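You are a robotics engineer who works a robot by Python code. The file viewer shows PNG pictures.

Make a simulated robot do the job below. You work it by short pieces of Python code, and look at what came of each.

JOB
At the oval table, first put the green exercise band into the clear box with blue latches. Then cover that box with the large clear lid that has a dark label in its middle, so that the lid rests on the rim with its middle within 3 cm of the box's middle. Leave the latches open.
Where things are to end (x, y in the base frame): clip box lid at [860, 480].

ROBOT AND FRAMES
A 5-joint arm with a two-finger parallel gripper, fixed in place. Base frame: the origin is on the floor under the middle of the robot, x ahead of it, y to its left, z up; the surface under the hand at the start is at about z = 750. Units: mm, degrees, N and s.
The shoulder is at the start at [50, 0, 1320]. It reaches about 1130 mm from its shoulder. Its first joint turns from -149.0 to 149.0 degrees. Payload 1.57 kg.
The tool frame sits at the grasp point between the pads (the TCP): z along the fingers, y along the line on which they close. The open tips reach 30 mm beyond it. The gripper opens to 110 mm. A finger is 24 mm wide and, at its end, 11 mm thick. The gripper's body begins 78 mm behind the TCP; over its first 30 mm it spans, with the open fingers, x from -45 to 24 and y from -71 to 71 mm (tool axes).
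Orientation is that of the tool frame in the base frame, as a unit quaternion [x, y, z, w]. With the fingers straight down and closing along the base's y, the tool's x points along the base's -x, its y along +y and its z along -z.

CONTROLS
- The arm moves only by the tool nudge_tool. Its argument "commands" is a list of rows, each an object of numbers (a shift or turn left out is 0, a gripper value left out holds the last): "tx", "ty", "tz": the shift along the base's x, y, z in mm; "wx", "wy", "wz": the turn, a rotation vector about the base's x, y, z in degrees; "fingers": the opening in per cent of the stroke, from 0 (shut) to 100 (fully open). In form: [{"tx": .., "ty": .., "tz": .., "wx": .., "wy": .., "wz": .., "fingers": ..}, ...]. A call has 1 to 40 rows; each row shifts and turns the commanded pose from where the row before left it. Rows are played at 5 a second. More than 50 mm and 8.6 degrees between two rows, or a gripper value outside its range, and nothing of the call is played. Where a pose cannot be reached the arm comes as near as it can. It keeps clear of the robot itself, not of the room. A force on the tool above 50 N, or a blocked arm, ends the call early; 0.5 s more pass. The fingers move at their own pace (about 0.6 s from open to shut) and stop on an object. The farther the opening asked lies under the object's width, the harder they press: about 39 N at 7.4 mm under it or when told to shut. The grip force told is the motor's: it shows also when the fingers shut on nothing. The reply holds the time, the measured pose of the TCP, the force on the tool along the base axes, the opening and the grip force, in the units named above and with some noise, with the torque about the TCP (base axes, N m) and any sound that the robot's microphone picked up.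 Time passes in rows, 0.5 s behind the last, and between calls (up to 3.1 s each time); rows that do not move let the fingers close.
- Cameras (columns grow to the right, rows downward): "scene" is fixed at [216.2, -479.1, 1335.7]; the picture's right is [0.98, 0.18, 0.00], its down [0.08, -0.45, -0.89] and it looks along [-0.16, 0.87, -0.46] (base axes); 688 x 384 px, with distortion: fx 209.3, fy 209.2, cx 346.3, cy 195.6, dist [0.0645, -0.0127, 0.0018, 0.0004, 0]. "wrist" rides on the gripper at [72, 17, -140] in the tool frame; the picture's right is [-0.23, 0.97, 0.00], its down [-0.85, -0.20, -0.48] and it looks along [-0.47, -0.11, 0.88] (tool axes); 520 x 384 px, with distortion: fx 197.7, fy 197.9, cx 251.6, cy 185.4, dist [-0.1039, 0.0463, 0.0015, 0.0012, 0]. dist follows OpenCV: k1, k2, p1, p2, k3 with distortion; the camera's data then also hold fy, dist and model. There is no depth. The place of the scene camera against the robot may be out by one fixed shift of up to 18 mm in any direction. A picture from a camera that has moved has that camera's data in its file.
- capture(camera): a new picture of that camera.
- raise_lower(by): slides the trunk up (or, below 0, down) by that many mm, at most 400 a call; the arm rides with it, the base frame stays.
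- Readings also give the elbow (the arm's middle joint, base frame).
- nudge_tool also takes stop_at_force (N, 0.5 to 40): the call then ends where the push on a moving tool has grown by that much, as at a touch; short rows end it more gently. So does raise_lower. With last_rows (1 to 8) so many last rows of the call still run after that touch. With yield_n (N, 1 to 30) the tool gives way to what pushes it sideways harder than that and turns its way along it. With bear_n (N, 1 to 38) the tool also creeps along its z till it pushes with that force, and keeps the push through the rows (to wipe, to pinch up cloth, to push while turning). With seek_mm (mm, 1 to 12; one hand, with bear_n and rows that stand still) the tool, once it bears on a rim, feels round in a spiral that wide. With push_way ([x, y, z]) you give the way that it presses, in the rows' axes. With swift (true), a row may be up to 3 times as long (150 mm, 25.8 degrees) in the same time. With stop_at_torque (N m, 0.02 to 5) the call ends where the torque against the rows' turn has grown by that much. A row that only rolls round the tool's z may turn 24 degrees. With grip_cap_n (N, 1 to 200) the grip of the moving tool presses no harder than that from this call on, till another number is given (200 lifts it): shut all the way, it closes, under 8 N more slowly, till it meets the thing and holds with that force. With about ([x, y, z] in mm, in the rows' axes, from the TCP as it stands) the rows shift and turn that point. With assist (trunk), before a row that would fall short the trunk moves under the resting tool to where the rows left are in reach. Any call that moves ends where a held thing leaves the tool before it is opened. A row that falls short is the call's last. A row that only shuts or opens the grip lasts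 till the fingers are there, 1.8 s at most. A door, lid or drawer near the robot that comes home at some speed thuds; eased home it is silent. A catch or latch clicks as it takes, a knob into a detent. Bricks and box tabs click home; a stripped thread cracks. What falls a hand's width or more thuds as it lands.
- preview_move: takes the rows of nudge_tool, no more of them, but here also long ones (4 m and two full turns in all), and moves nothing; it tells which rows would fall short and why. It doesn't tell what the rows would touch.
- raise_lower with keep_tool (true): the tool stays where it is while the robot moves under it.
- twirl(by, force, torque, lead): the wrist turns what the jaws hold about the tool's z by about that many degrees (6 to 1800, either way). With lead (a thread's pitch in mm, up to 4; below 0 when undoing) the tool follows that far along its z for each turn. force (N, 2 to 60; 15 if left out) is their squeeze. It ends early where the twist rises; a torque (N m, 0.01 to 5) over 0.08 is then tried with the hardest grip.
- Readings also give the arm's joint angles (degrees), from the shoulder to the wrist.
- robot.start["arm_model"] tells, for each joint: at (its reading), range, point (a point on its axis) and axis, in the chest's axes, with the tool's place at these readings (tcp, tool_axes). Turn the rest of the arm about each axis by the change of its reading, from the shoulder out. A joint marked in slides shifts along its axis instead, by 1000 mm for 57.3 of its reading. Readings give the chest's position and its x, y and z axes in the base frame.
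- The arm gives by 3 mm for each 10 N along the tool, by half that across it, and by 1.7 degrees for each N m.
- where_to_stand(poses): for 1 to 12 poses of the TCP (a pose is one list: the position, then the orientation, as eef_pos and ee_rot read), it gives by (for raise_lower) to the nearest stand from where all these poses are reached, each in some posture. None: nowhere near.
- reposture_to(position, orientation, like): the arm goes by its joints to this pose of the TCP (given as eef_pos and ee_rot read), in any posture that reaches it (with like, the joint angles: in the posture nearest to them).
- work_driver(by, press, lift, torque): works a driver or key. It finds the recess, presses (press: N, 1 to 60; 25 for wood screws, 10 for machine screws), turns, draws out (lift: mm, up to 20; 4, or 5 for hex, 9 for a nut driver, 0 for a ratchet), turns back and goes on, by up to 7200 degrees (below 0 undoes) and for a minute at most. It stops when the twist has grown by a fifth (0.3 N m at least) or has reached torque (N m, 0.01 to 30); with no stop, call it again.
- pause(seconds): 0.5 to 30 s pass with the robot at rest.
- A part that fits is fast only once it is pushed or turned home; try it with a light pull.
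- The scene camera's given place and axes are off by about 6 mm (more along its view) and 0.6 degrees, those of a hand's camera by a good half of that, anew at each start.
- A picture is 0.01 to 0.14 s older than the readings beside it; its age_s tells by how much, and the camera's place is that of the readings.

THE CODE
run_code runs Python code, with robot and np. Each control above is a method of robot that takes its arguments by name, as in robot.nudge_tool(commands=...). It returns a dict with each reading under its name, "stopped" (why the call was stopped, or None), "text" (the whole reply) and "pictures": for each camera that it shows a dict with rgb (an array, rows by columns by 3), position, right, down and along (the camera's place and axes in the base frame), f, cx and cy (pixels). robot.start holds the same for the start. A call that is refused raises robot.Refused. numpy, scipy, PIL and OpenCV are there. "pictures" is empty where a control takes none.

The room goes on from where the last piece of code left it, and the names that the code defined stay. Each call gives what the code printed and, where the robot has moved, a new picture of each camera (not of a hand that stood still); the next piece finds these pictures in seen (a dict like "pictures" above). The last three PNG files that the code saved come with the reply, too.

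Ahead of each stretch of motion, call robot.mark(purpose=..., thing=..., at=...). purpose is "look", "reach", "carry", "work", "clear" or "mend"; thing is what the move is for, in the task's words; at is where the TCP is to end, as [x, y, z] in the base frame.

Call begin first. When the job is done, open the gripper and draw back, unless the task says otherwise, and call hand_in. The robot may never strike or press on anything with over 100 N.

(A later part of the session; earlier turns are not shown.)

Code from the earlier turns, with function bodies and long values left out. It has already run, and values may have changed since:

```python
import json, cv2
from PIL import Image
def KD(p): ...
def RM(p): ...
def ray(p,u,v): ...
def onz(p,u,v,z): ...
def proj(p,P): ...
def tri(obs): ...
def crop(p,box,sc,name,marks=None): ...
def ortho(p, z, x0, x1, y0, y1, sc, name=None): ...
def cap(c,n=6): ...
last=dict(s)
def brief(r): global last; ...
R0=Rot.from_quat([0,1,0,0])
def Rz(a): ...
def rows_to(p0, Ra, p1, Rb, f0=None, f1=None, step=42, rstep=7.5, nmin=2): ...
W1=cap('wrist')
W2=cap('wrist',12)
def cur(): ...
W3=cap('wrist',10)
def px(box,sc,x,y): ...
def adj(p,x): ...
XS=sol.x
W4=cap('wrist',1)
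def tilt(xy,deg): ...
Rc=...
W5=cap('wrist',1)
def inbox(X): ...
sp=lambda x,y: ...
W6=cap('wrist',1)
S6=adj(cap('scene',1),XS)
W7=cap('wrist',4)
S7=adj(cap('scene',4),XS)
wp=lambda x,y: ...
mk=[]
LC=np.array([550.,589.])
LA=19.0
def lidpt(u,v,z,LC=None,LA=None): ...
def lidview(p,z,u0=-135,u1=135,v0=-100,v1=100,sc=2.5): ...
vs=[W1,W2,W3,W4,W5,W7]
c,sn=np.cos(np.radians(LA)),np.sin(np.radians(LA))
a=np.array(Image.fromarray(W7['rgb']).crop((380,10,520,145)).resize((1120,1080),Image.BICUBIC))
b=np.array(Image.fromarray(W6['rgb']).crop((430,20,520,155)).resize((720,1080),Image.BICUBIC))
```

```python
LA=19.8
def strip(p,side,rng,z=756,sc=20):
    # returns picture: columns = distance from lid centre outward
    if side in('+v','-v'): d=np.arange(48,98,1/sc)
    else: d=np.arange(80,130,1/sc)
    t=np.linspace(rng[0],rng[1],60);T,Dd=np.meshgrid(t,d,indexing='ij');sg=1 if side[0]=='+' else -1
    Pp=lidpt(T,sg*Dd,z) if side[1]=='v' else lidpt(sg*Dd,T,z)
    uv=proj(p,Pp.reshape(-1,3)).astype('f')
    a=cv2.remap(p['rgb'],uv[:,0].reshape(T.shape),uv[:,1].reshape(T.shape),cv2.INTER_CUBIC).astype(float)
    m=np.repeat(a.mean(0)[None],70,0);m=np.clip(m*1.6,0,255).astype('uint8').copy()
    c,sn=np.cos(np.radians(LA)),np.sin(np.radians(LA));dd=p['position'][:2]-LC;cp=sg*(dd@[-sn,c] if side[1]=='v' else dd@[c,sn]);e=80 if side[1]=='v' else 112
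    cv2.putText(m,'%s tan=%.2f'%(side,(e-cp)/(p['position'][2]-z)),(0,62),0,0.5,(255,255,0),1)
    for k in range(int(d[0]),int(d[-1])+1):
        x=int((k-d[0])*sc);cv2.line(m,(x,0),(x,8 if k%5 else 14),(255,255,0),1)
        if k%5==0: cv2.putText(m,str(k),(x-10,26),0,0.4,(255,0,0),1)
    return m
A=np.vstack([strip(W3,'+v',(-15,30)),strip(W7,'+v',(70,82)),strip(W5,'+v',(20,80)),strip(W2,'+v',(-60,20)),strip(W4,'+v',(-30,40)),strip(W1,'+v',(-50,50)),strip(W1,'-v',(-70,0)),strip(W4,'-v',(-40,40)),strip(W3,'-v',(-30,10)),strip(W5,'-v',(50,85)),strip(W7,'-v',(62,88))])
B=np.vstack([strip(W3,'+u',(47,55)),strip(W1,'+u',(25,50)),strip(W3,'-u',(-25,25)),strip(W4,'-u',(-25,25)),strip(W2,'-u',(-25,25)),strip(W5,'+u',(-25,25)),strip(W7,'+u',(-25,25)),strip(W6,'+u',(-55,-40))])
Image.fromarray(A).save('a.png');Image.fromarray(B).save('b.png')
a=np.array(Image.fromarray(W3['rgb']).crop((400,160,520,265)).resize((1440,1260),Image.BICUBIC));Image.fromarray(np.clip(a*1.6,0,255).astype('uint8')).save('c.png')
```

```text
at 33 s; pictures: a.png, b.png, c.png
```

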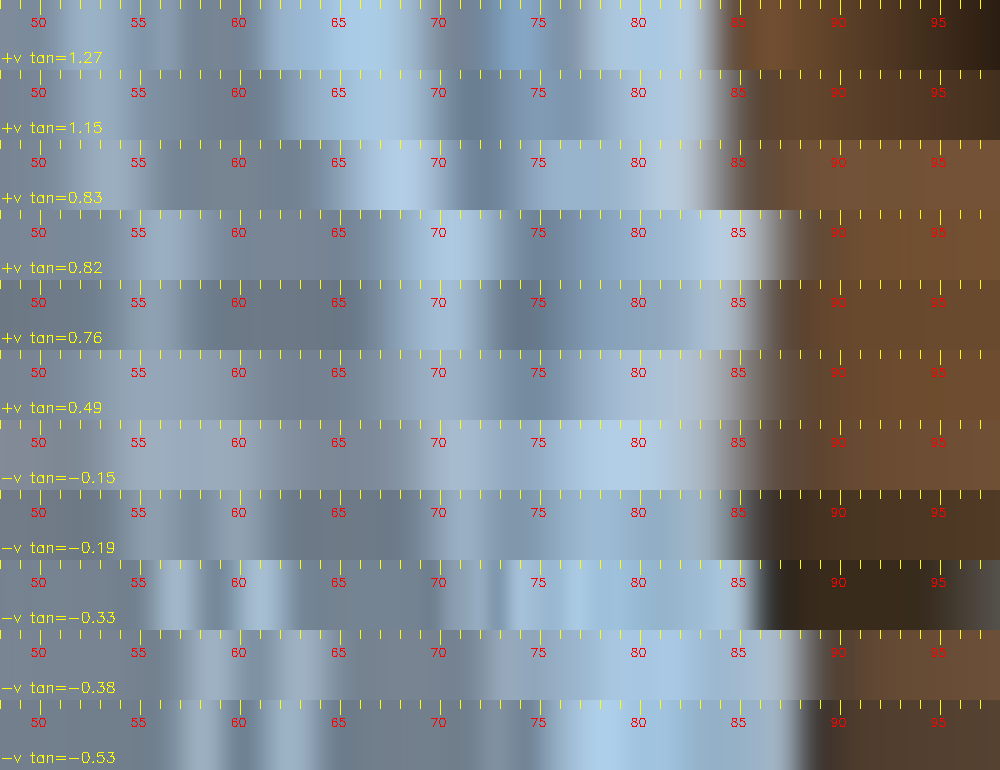

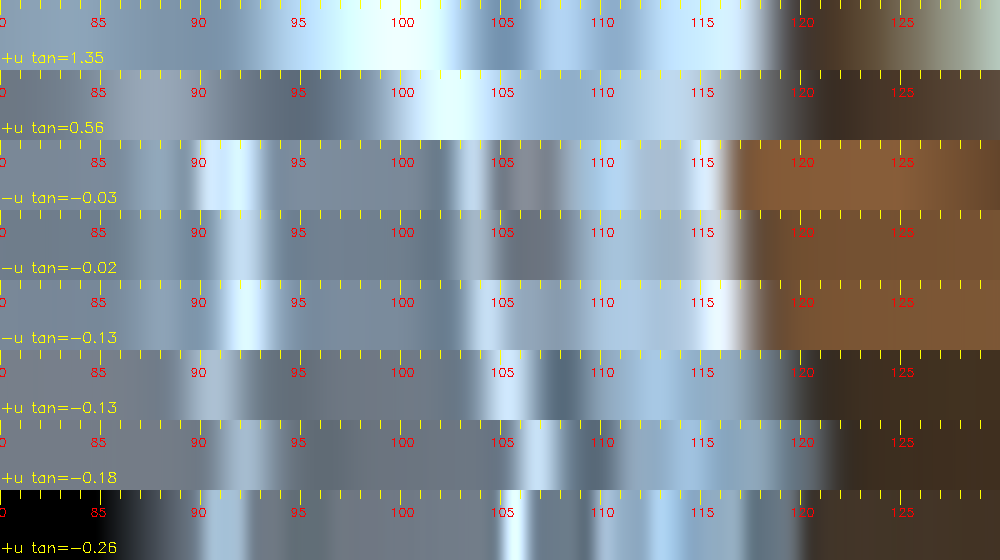

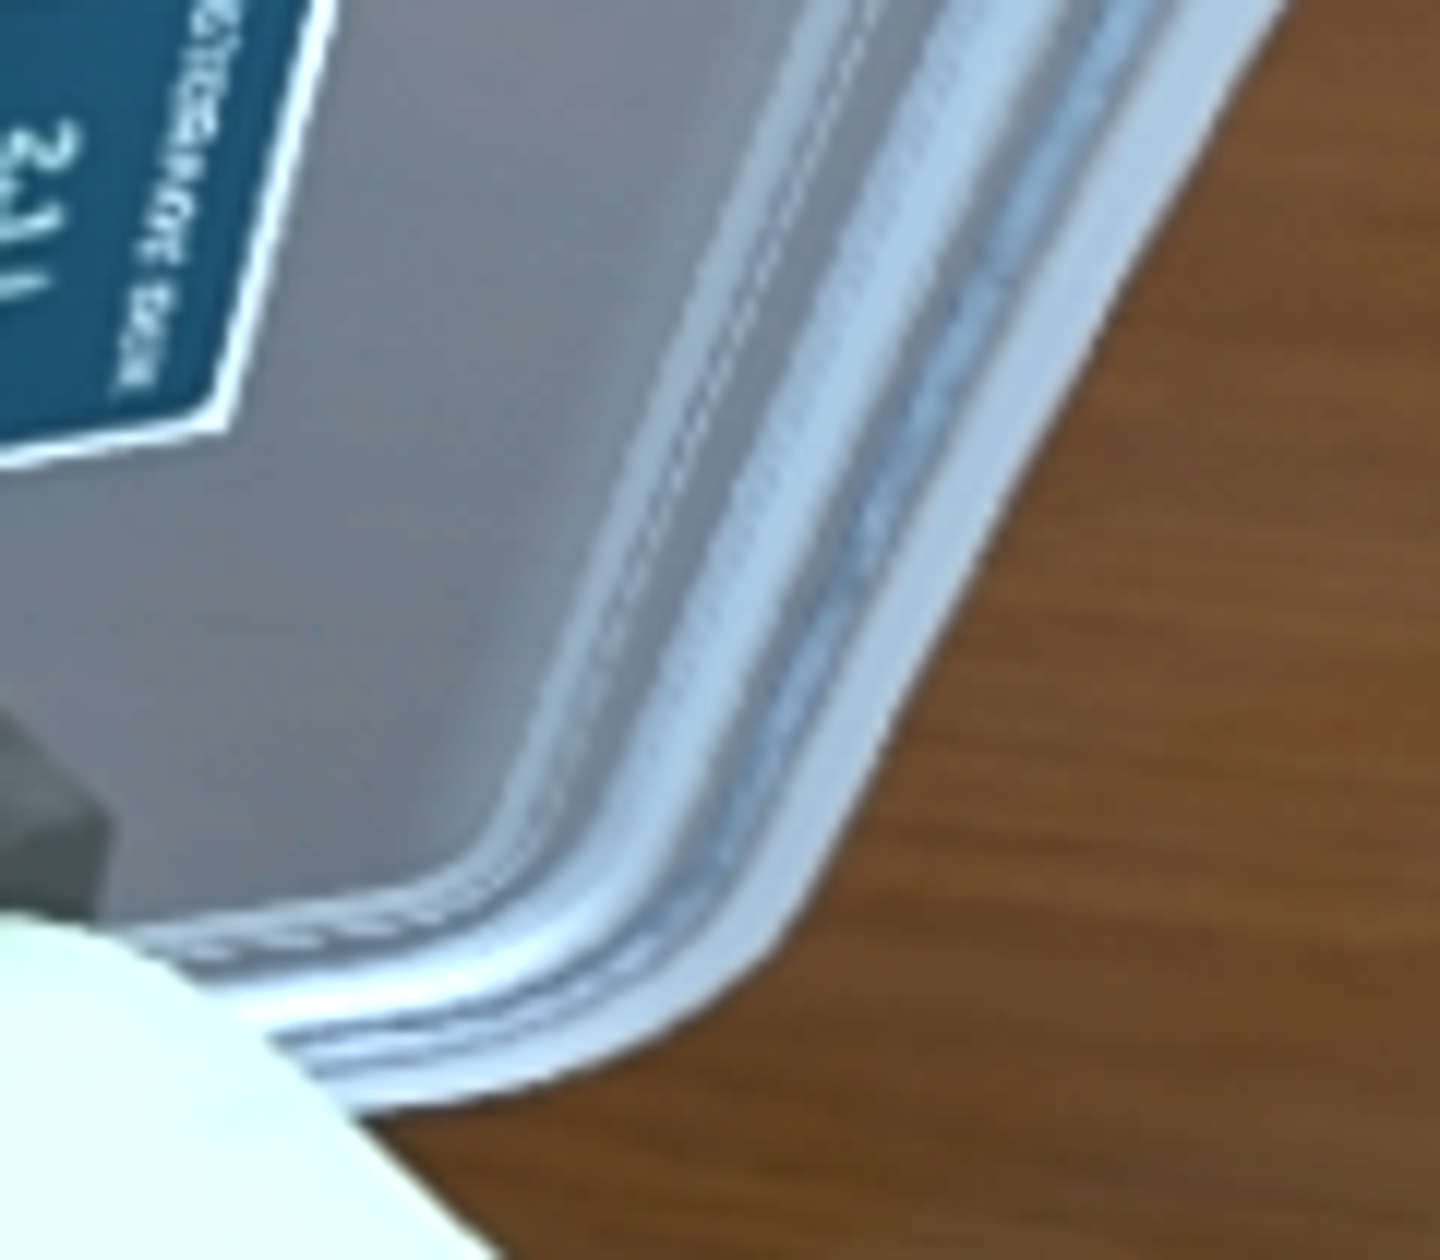

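```python
g=lidpt(-14,80.5,784);print(g)
p,R=cur();Rb=Rz(LA)*R0
rows=rows_to([838.7,506.5,p[2]],Rc,g,Rb,22,22)
pv=robot.preview_move(commands=rows)['text'];print(len(rows),pv)
if pv.startswith('every'):
    robot.mark(purpose='reach',thing='large clear lid with a dark label',at=[float(v) for v in g])
    brief(robot.nudge_tool(commands=rows));Rc=Rb
    W8=cap('wrist',8)
    brief(robot.raise_lower(by=794-last['eef_pos'][2]))
    W9=cap('wrist',12)
    crop(W8,(0,0,520,384),3,'a.png');crop(W9,(0,0,520,384),3,'b.png');crop(W9,(200,110,310,210),12,'c.png')
```

```text
[509.6 660.  784. ]
11 every row is in reach
t 34.3 pos [699.1, 569.5, 883.3] rot [-0.377, 0.925, -0.001, 0.053] F [0.1, 1.1, 1.0] T [-0.02, 0.0, -0.03] w 24.5 gf 0.0 q [-41.8, 0.0, 0.0, 18.3, -2.1, -84.4, -2.3] chest z 1119.2 stopped None
   ["out of reach, approached as far as the arm can: row 5 (row 5: the arm can't take that pose from this posture; short by 10.0 mm and 1.0 degrees)", "joints allow a turn about the tool's z of: [170.0, -170.0]"]
t 35.9 pos [699.8, 569.7, 792.2] rot [-0.378, 0.925, 0.0, 0.051] F [-0.3, 0.3, -0.5] T [0.0, 0.02, 0.0] w 24.5 gf 0.2 q [-41.7, 0.0, 0.0, 18.3, -2.0, -84.5, -2.5] chest z 1030.9 stopped None
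at 36 s; pictures: scene, wrist, a.png, b.png, c.png
```

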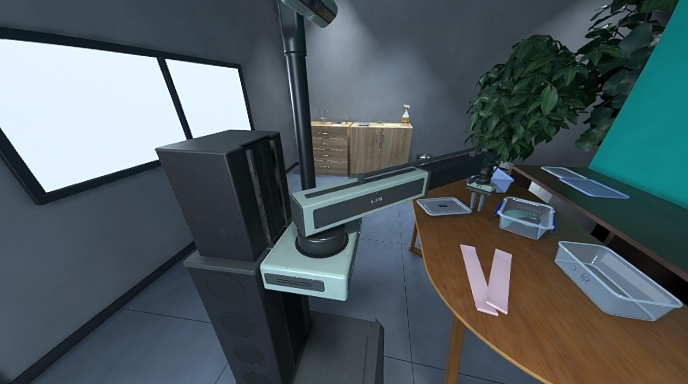

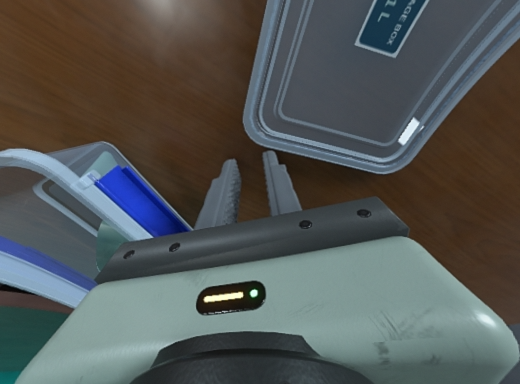

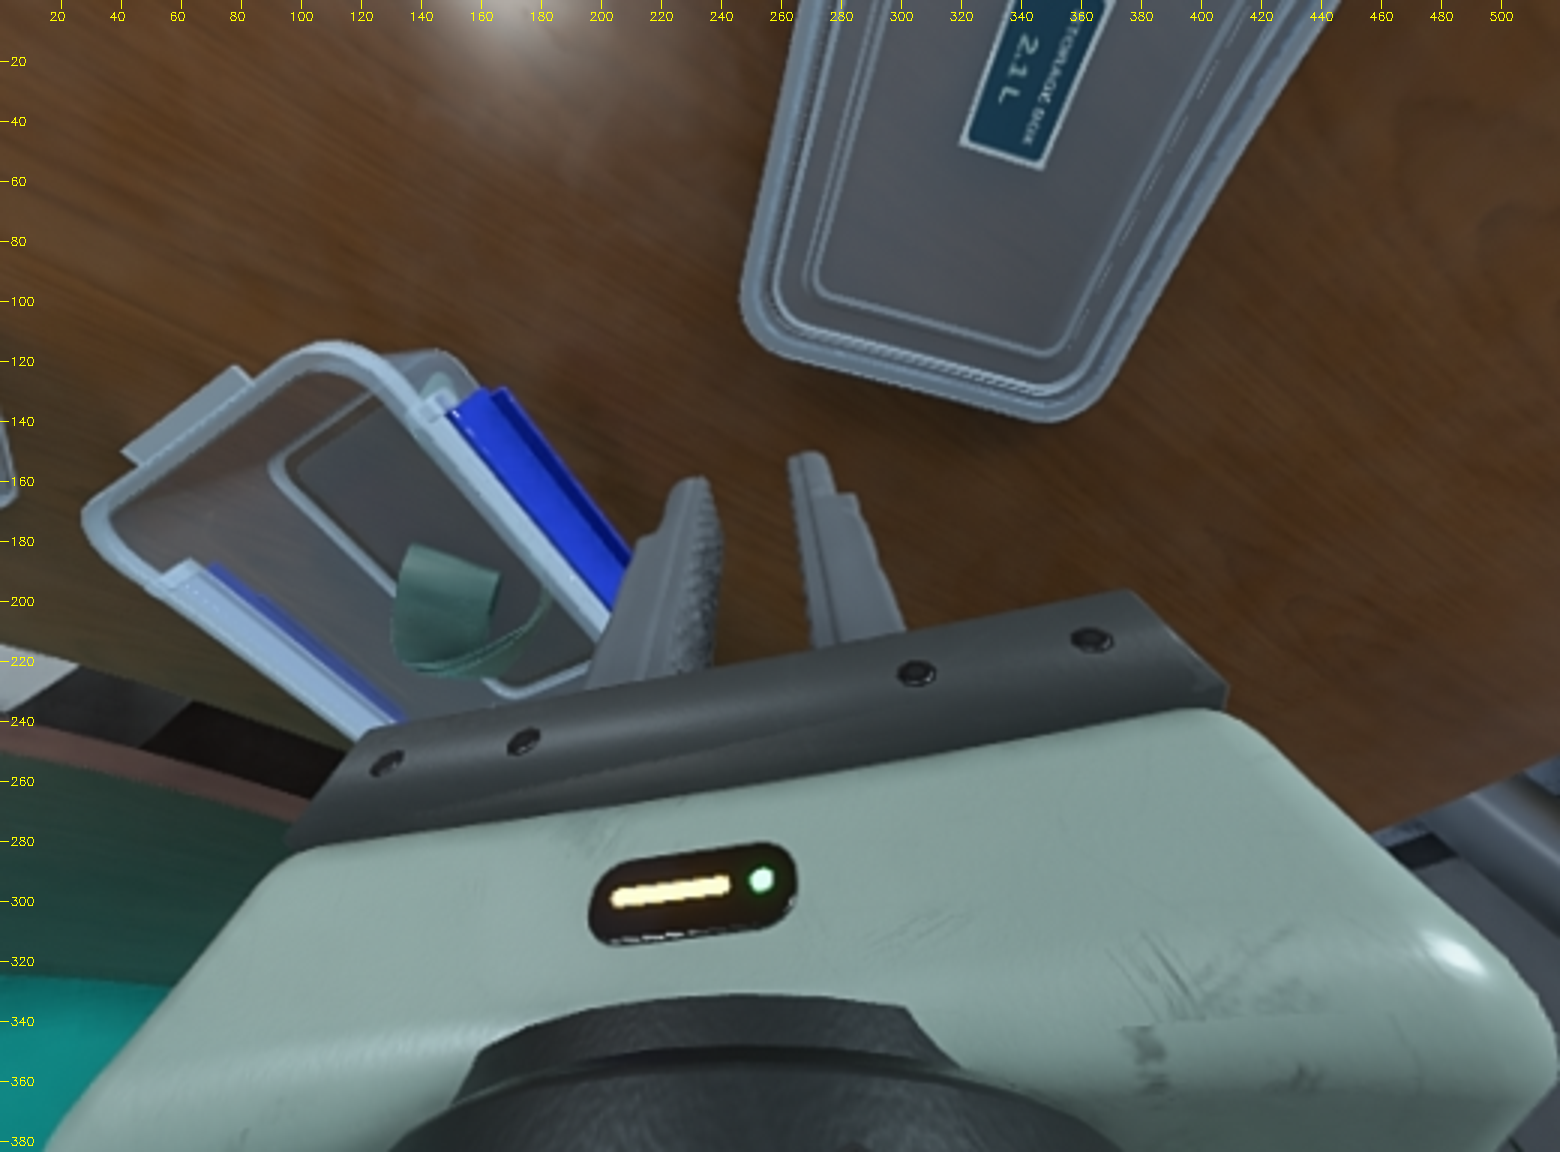

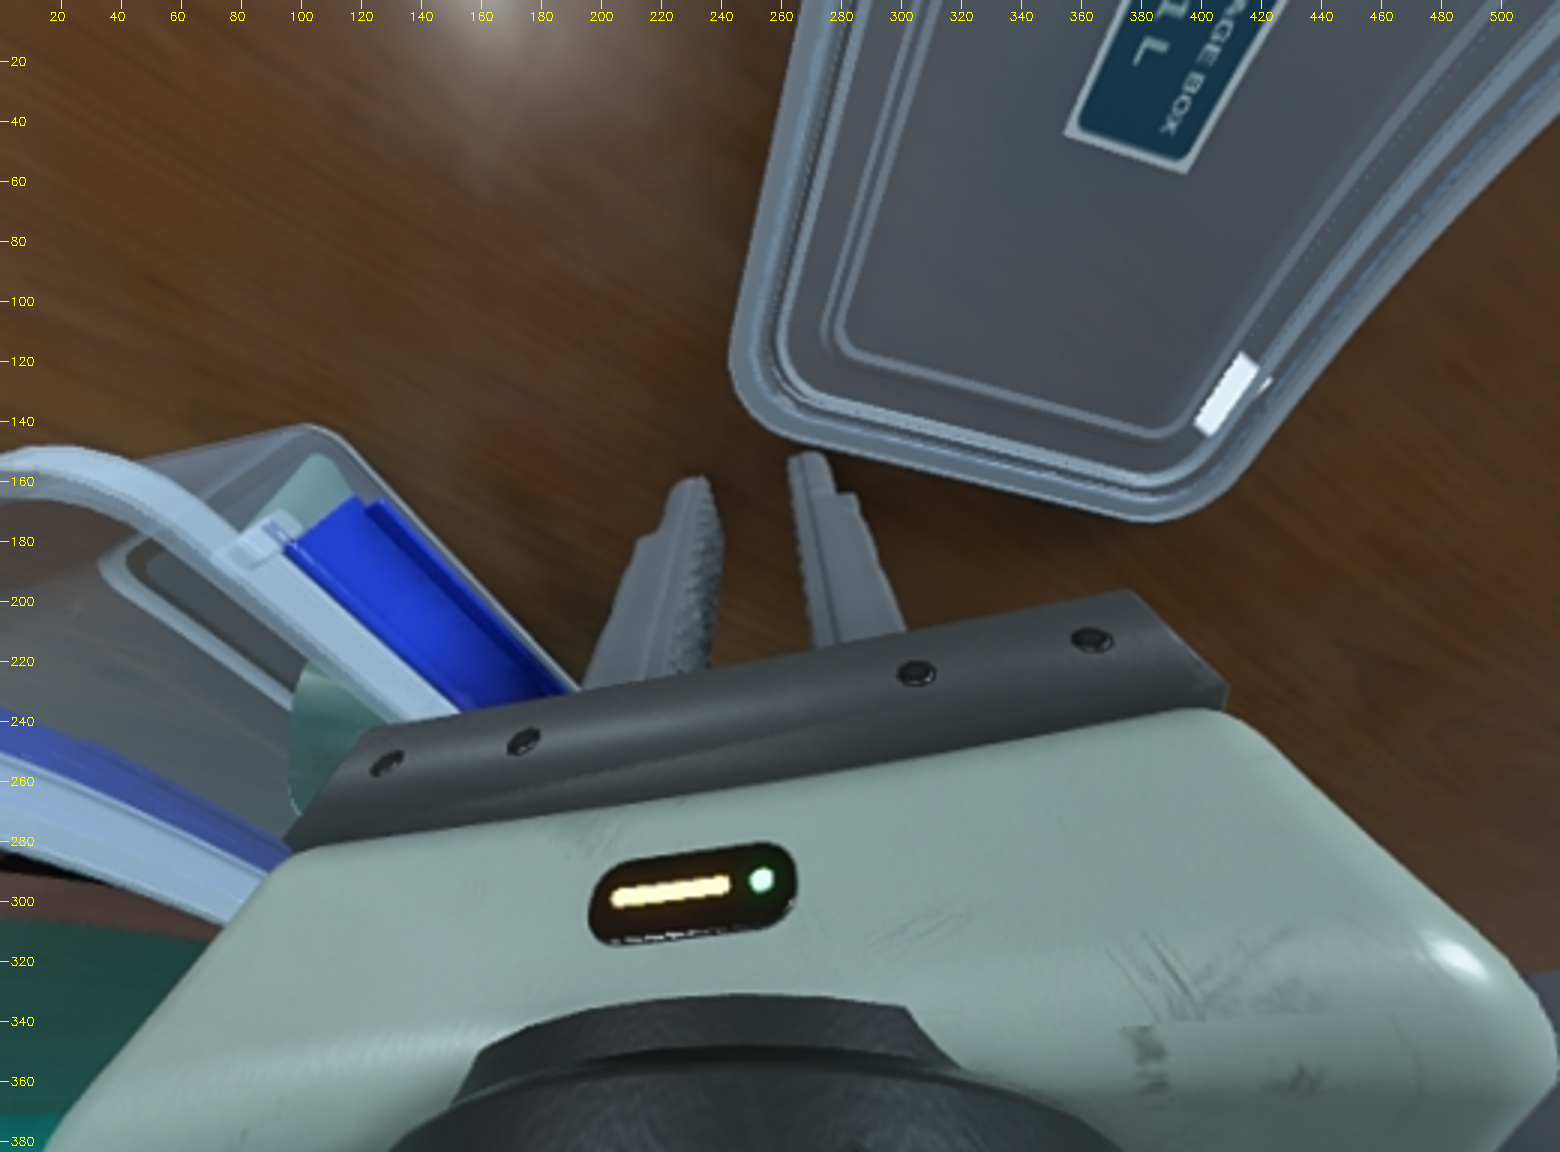

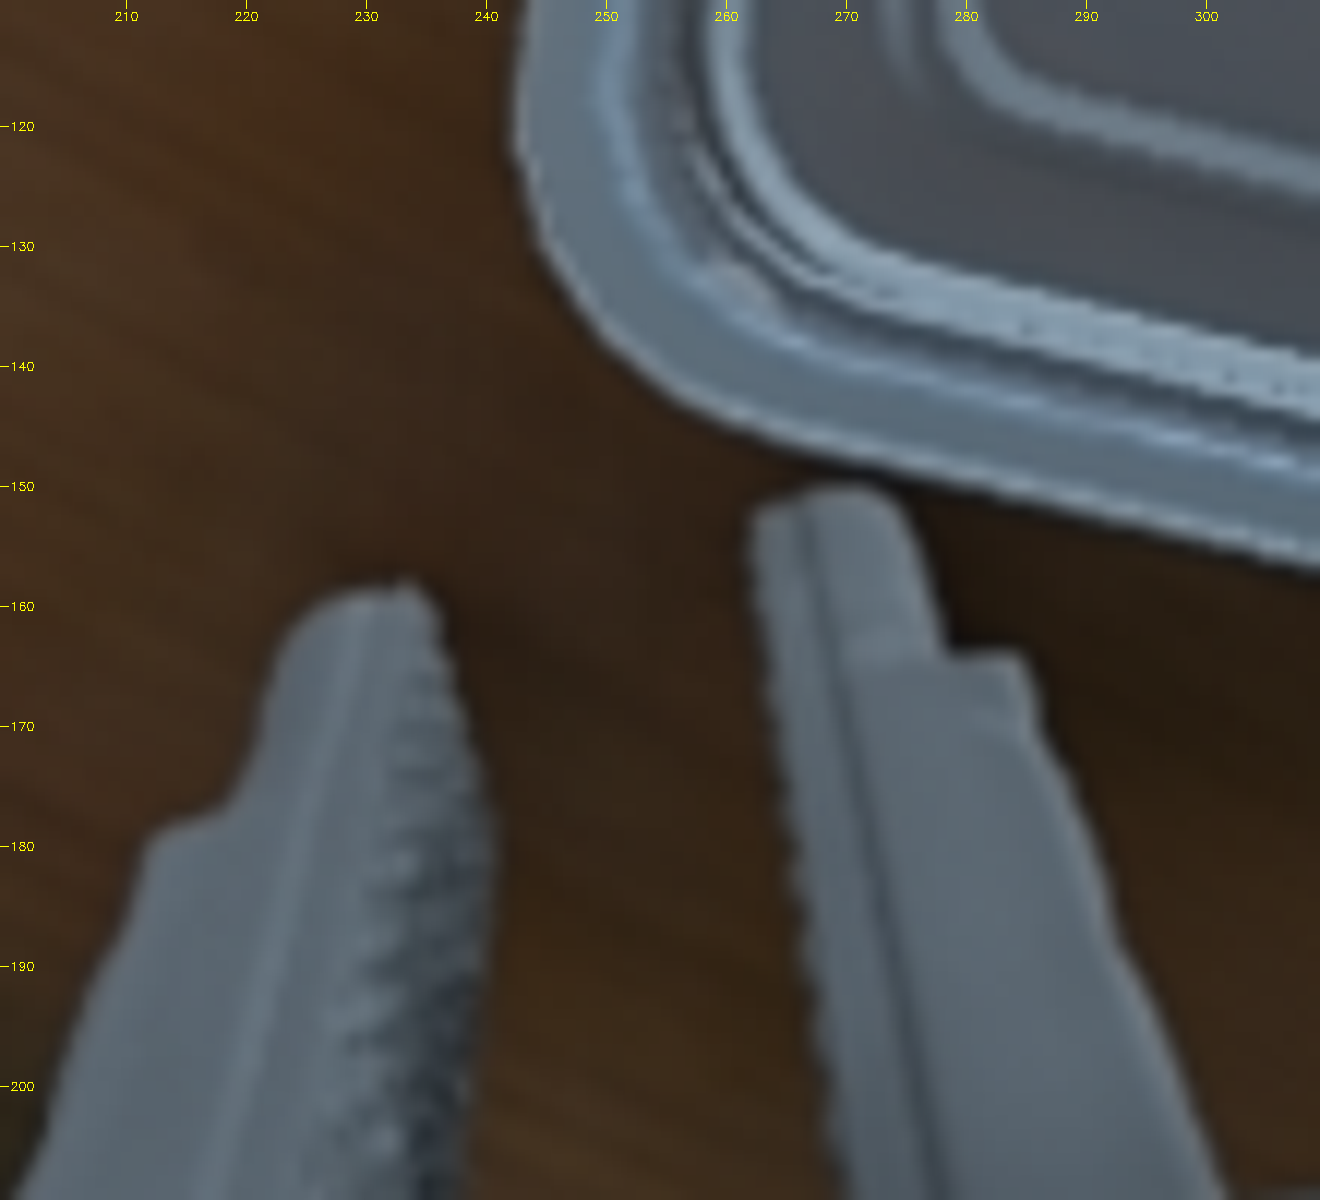

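```python
A=np.vstack([strip(W9,'+v',(20,60)),strip(W9,'+v',(72,78)),strip(W8,'+v',(20,80)),strip(W2,'+v',(-84,-78)),strip(W8,'-v',(20,80)),strip(W9,'-v',(10,80)),strip(W9,'+u',(-50,0)),strip(W9,'+u',(0,50)),strip(W8,'+u',(-50,50))])
Image.fromarray(A).save('a.png')
a=np.array(Image.fromarray(W9['rgb']).crop((360,80,470,180)).resize((1320,1200),Image.BICUBIC));Image.fromarray(np.clip(a*1.5,0,255).astype('uint8')).save('b.png')
crop(W2,(385,95,430,145),24,'c.png')
p,R=cur()
for dz in np.arange(-3,3.1,0.5):
    rows=rows_to(p,R,g,Rb);rows[0]['tz']+=dz
    print(dz,robot.preview_move(commands=rows)['text'][:90])
r=robot.capture(camera='wrist');print(r['text'])
```

```text
-3.0 would fall short: row 1 (row 1: the arm can't take that pose from this posture; short by 8
-2.5 would fall short: row 3 (row 3: the arm can't take that pose from this posture; short by 1
-2.0 would fall short: row 5 (row 5: the arm can't take that pose from this posture; short by 3
-1.5 would fall short: row 5 (row 5: the arm can't take that pose from this posture; short by 1
-1.0 every row is in reach
-0.5 every row is in reach
0.0 every row is in reach
0.5 every row is in reach
1.0 every row is in reach
1.5 every row is in reach
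2.0 every row is in reach
2.5 would fall short: row 1 (row 1: the arm can't take that pose from this posture; short by 8
3.0 would fall short: row 1 (row 1: the arm can't take that pose from this posture; short by 8
taken
at 36 s; pictures: scene, wrist, a.png, b.png, c.png
```

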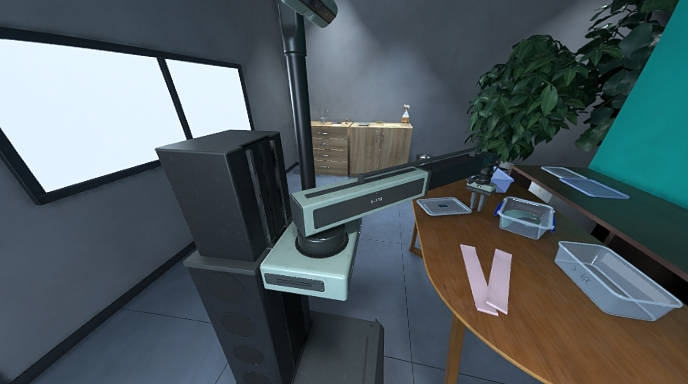

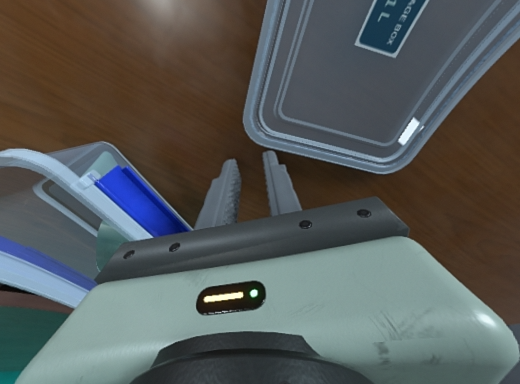

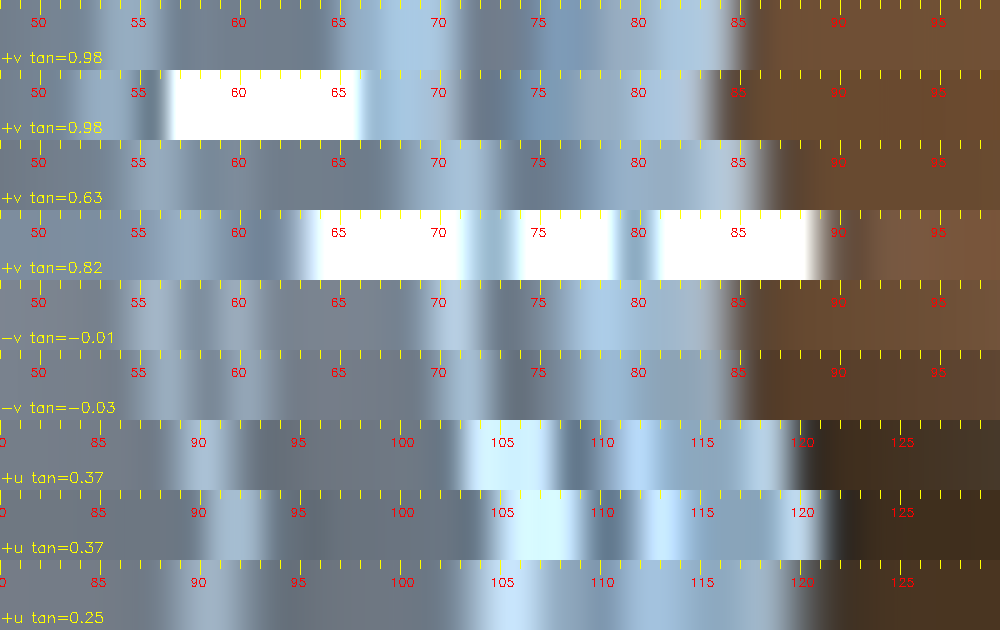

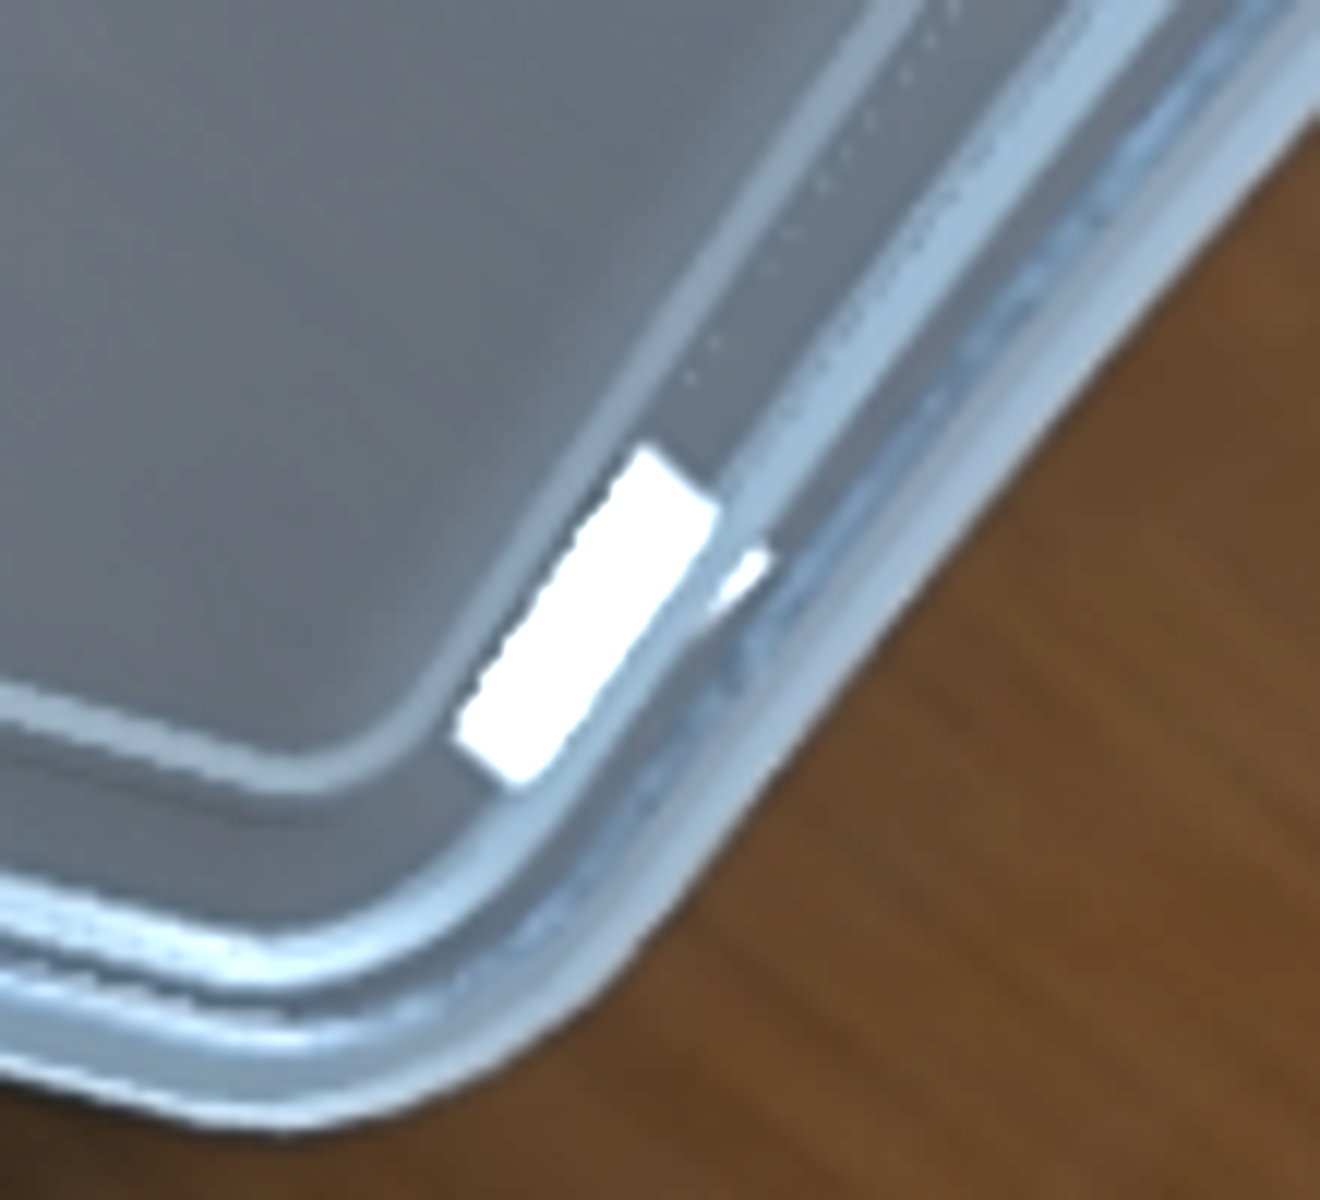

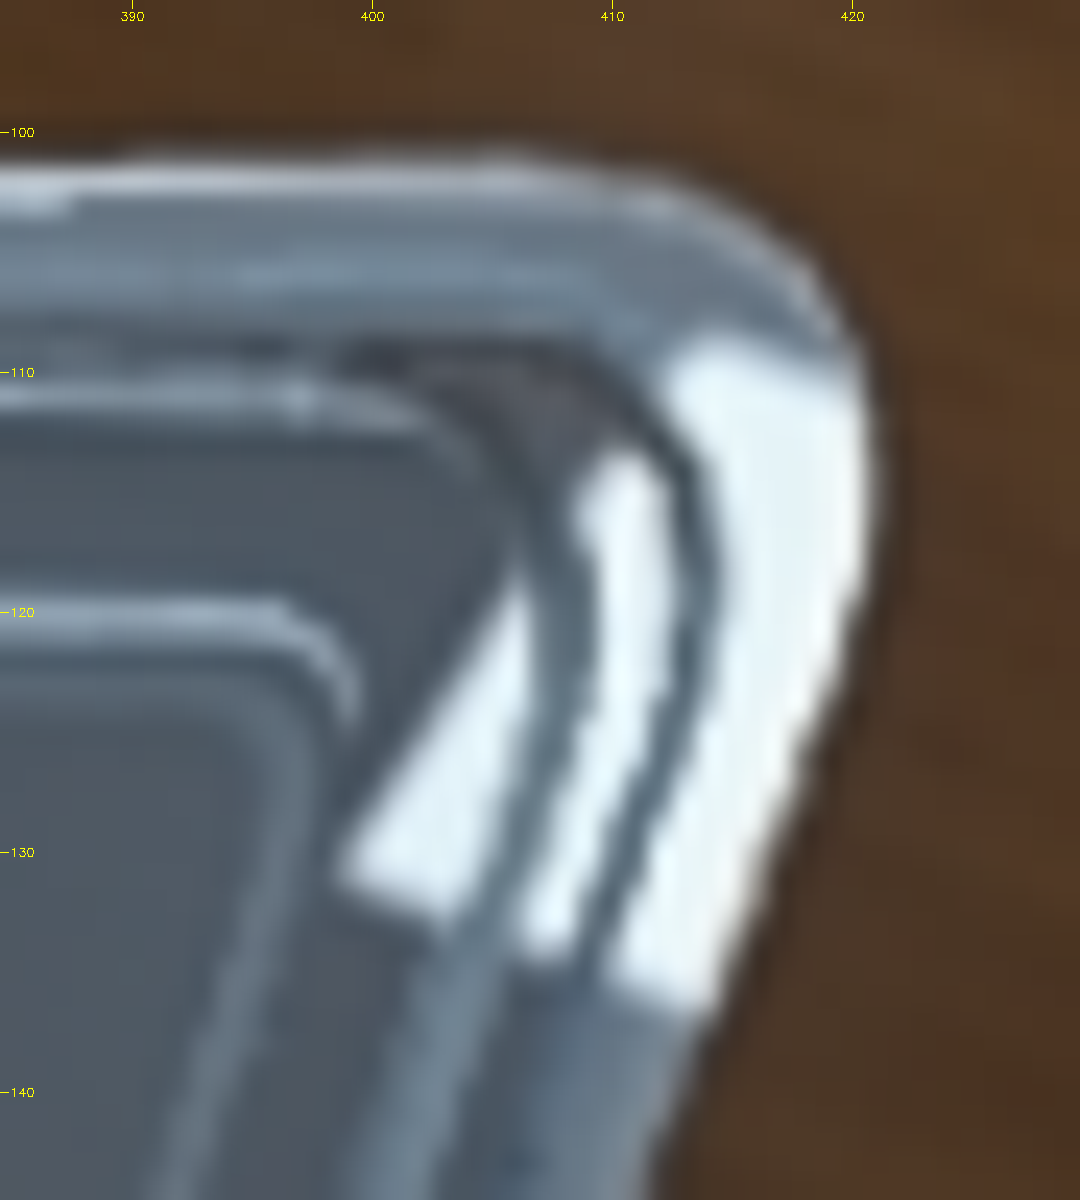

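```python
import copy
def centre(rows):
    ok=[]
    for dz in np.arange(-3,3.1,0.5):
        rr=copy.deepcopy(rows);rr[0]['tz']=rr[0].get('tz',0)+float(dz)
        if robot.preview_move(commands=rr)['text'].startswith('every'): ok.append(float(dz))
    assert ok,robot.preview_move(commands=rows)['text']
    rr=copy.deepcopy(rows);rr[0]['tz']=rr[0].get('tz',0)+float(np.mean(ok));print('window',ok[0],ok[-1]);return rr
def go(rows,**k):
    r=brief(robot.nudge_tool(commands=centre(rows),**k))
    assert 'out of reach' not in r['text'] and r['stopped'] is None
    return r
g=lidpt(-14,78.3,784);print(g)
robot.mark(purpose='mend',thing='large clear lid with a dark label',at=[700,570,805])
brief(robot.raise_lower(by=12))
robot.mark(purpose='reach',thing='large clear lid with a dark label',at=[float(v) for v in g])
p,R=cur()
go(rows_to(p,R,g,Rb));Rc=Rb
W10=cap('wrist',12)
crop(W10,(0,0,520,384),3,'a.png');crop(W10,(200,110,310,210),12,'b.png')
Image.fromarray(np.vstack([strip(W10,'+v',(-85,-70),757),strip(W10,'+v',(-60,-45),757),strip(W10,'+v',(-35,-20),757),strip(W10,'-v',(-85,-70),757),strip(W10,'-v',(-35,-20),757),strip(W10,'-u',(30,50),757),strip(W10,'-u',(-50,-30),757)])).save('c.png')
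```

```text
[510.3 657.9 784. ]
t 36.6 pos [698.9, 567.7, 807.3] rot [-0.378, 0.925, 0.0, 0.051] F [-0.5, 0.4, 0.8] T [-0.03, -0.01, -0.01] w 24.5 gf 0.1 q [-41.7, 0.0, 0.0, 18.4, -1.9, -84.5, -2.5] chest z 1043.2 stopped None
window -1.0 2.0
t 38.6 pos [512.6, 660.0, 804.0] rot [-0.169, 0.986, -0.001, 0.001] F [0.1, -0.3, -0.4] T [0.03, 0.0, 0.0] w 24.5 gf 0.0 q [-55.0, 0.0, 0.0, 16.4, -0.1, -90.1, 35.5] chest z 1042.4 stopped None
   ["joints allow a turn about the tool's z of: [130.0, -200.0]"]
at 39 s; pictures: scene, wrist, a.png, b.png, c.png
```

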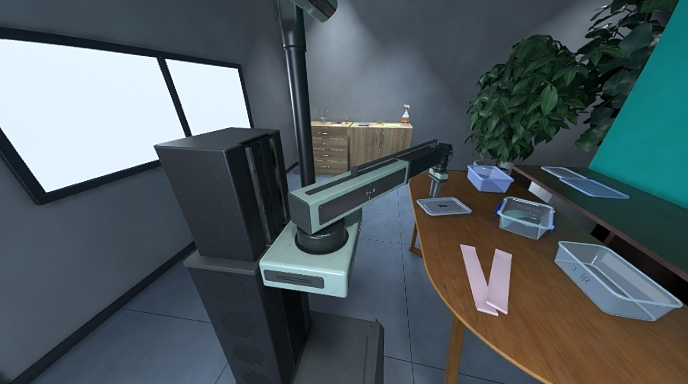

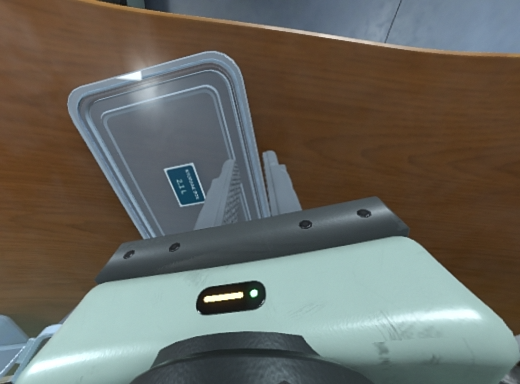

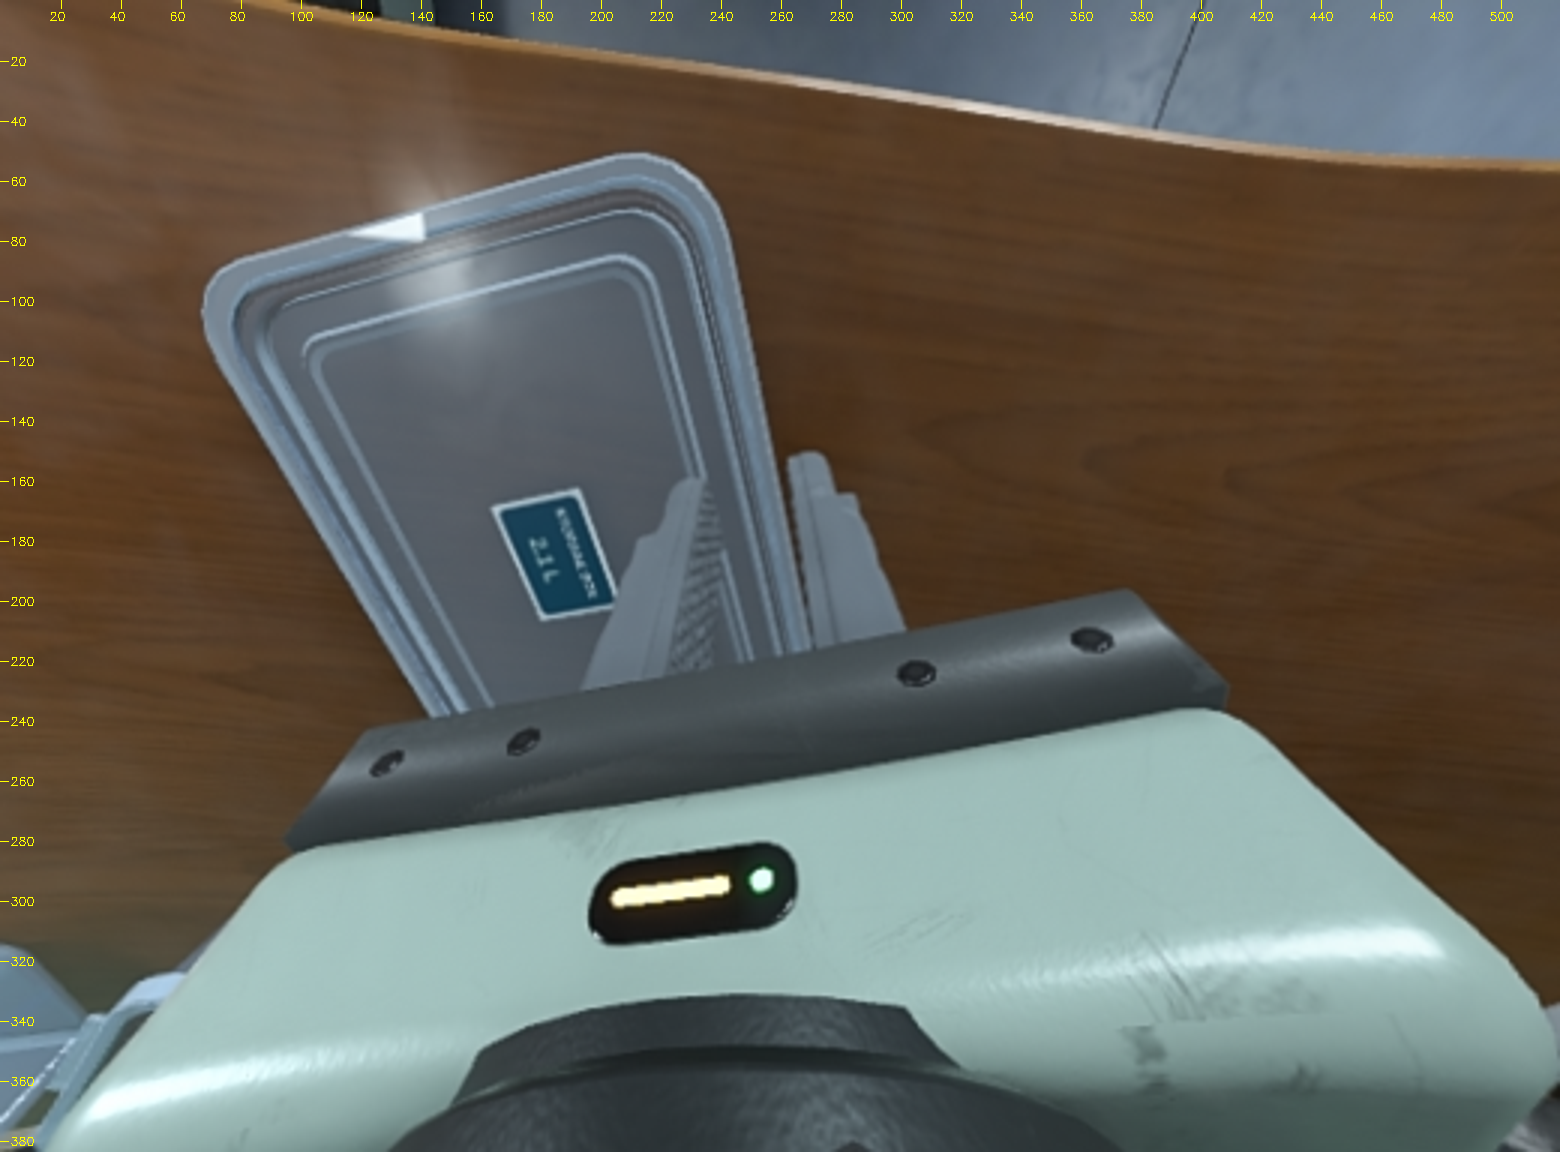

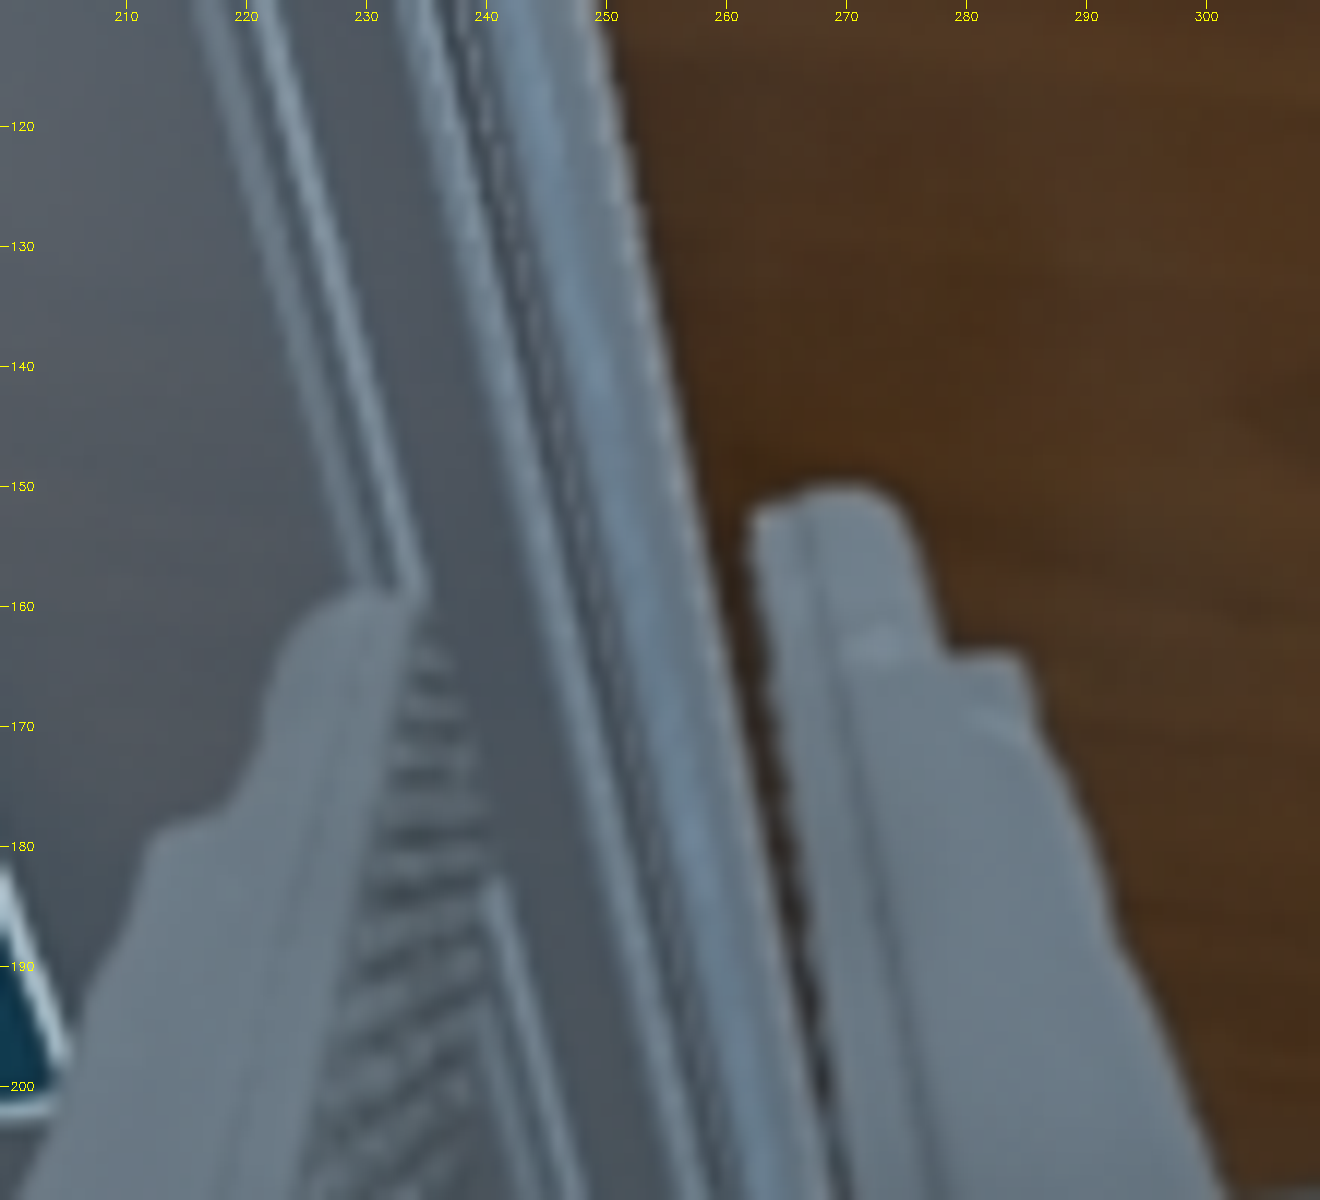

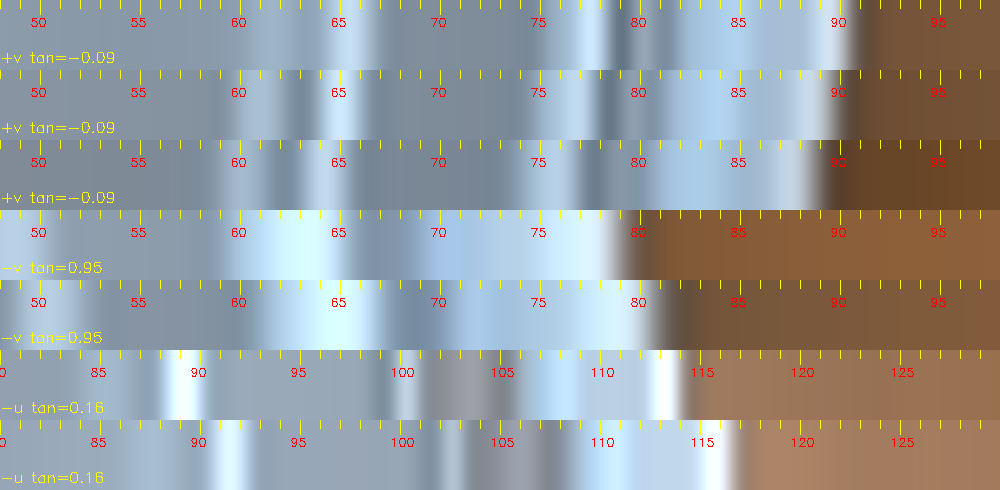

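```python
robot.mark(purpose='reach',thing='large clear lid with a dark label',at=[512,660,784])
brief(robot.raise_lower(by=-22,stop_at_force=2.0))
W11=cap('wrist',8)
crop(W11,(200,110,310,210),12,'b.png')
```

```text
t 40.6 pos [511.4, 659.5, 786.7] rot [-0.17, 0.985, -0.002, 0.0] F [1.6, 0.4, 4.7] T [-0.03, -0.03, 0.02] w 24.5 gf 0.1 q [-55.1, 0.0, 0.0, 16.4, -0.2, -90.1, 35.5] chest z 1024.2 stopped the force on the tool changed by as much as was asked; the commanded pose is now the measured one
   ['stopped: the force on the tool changed by as much as was asked; the commanded pose is now the measured one']
at 41 s; pictures: scene, wrist, b.png
```

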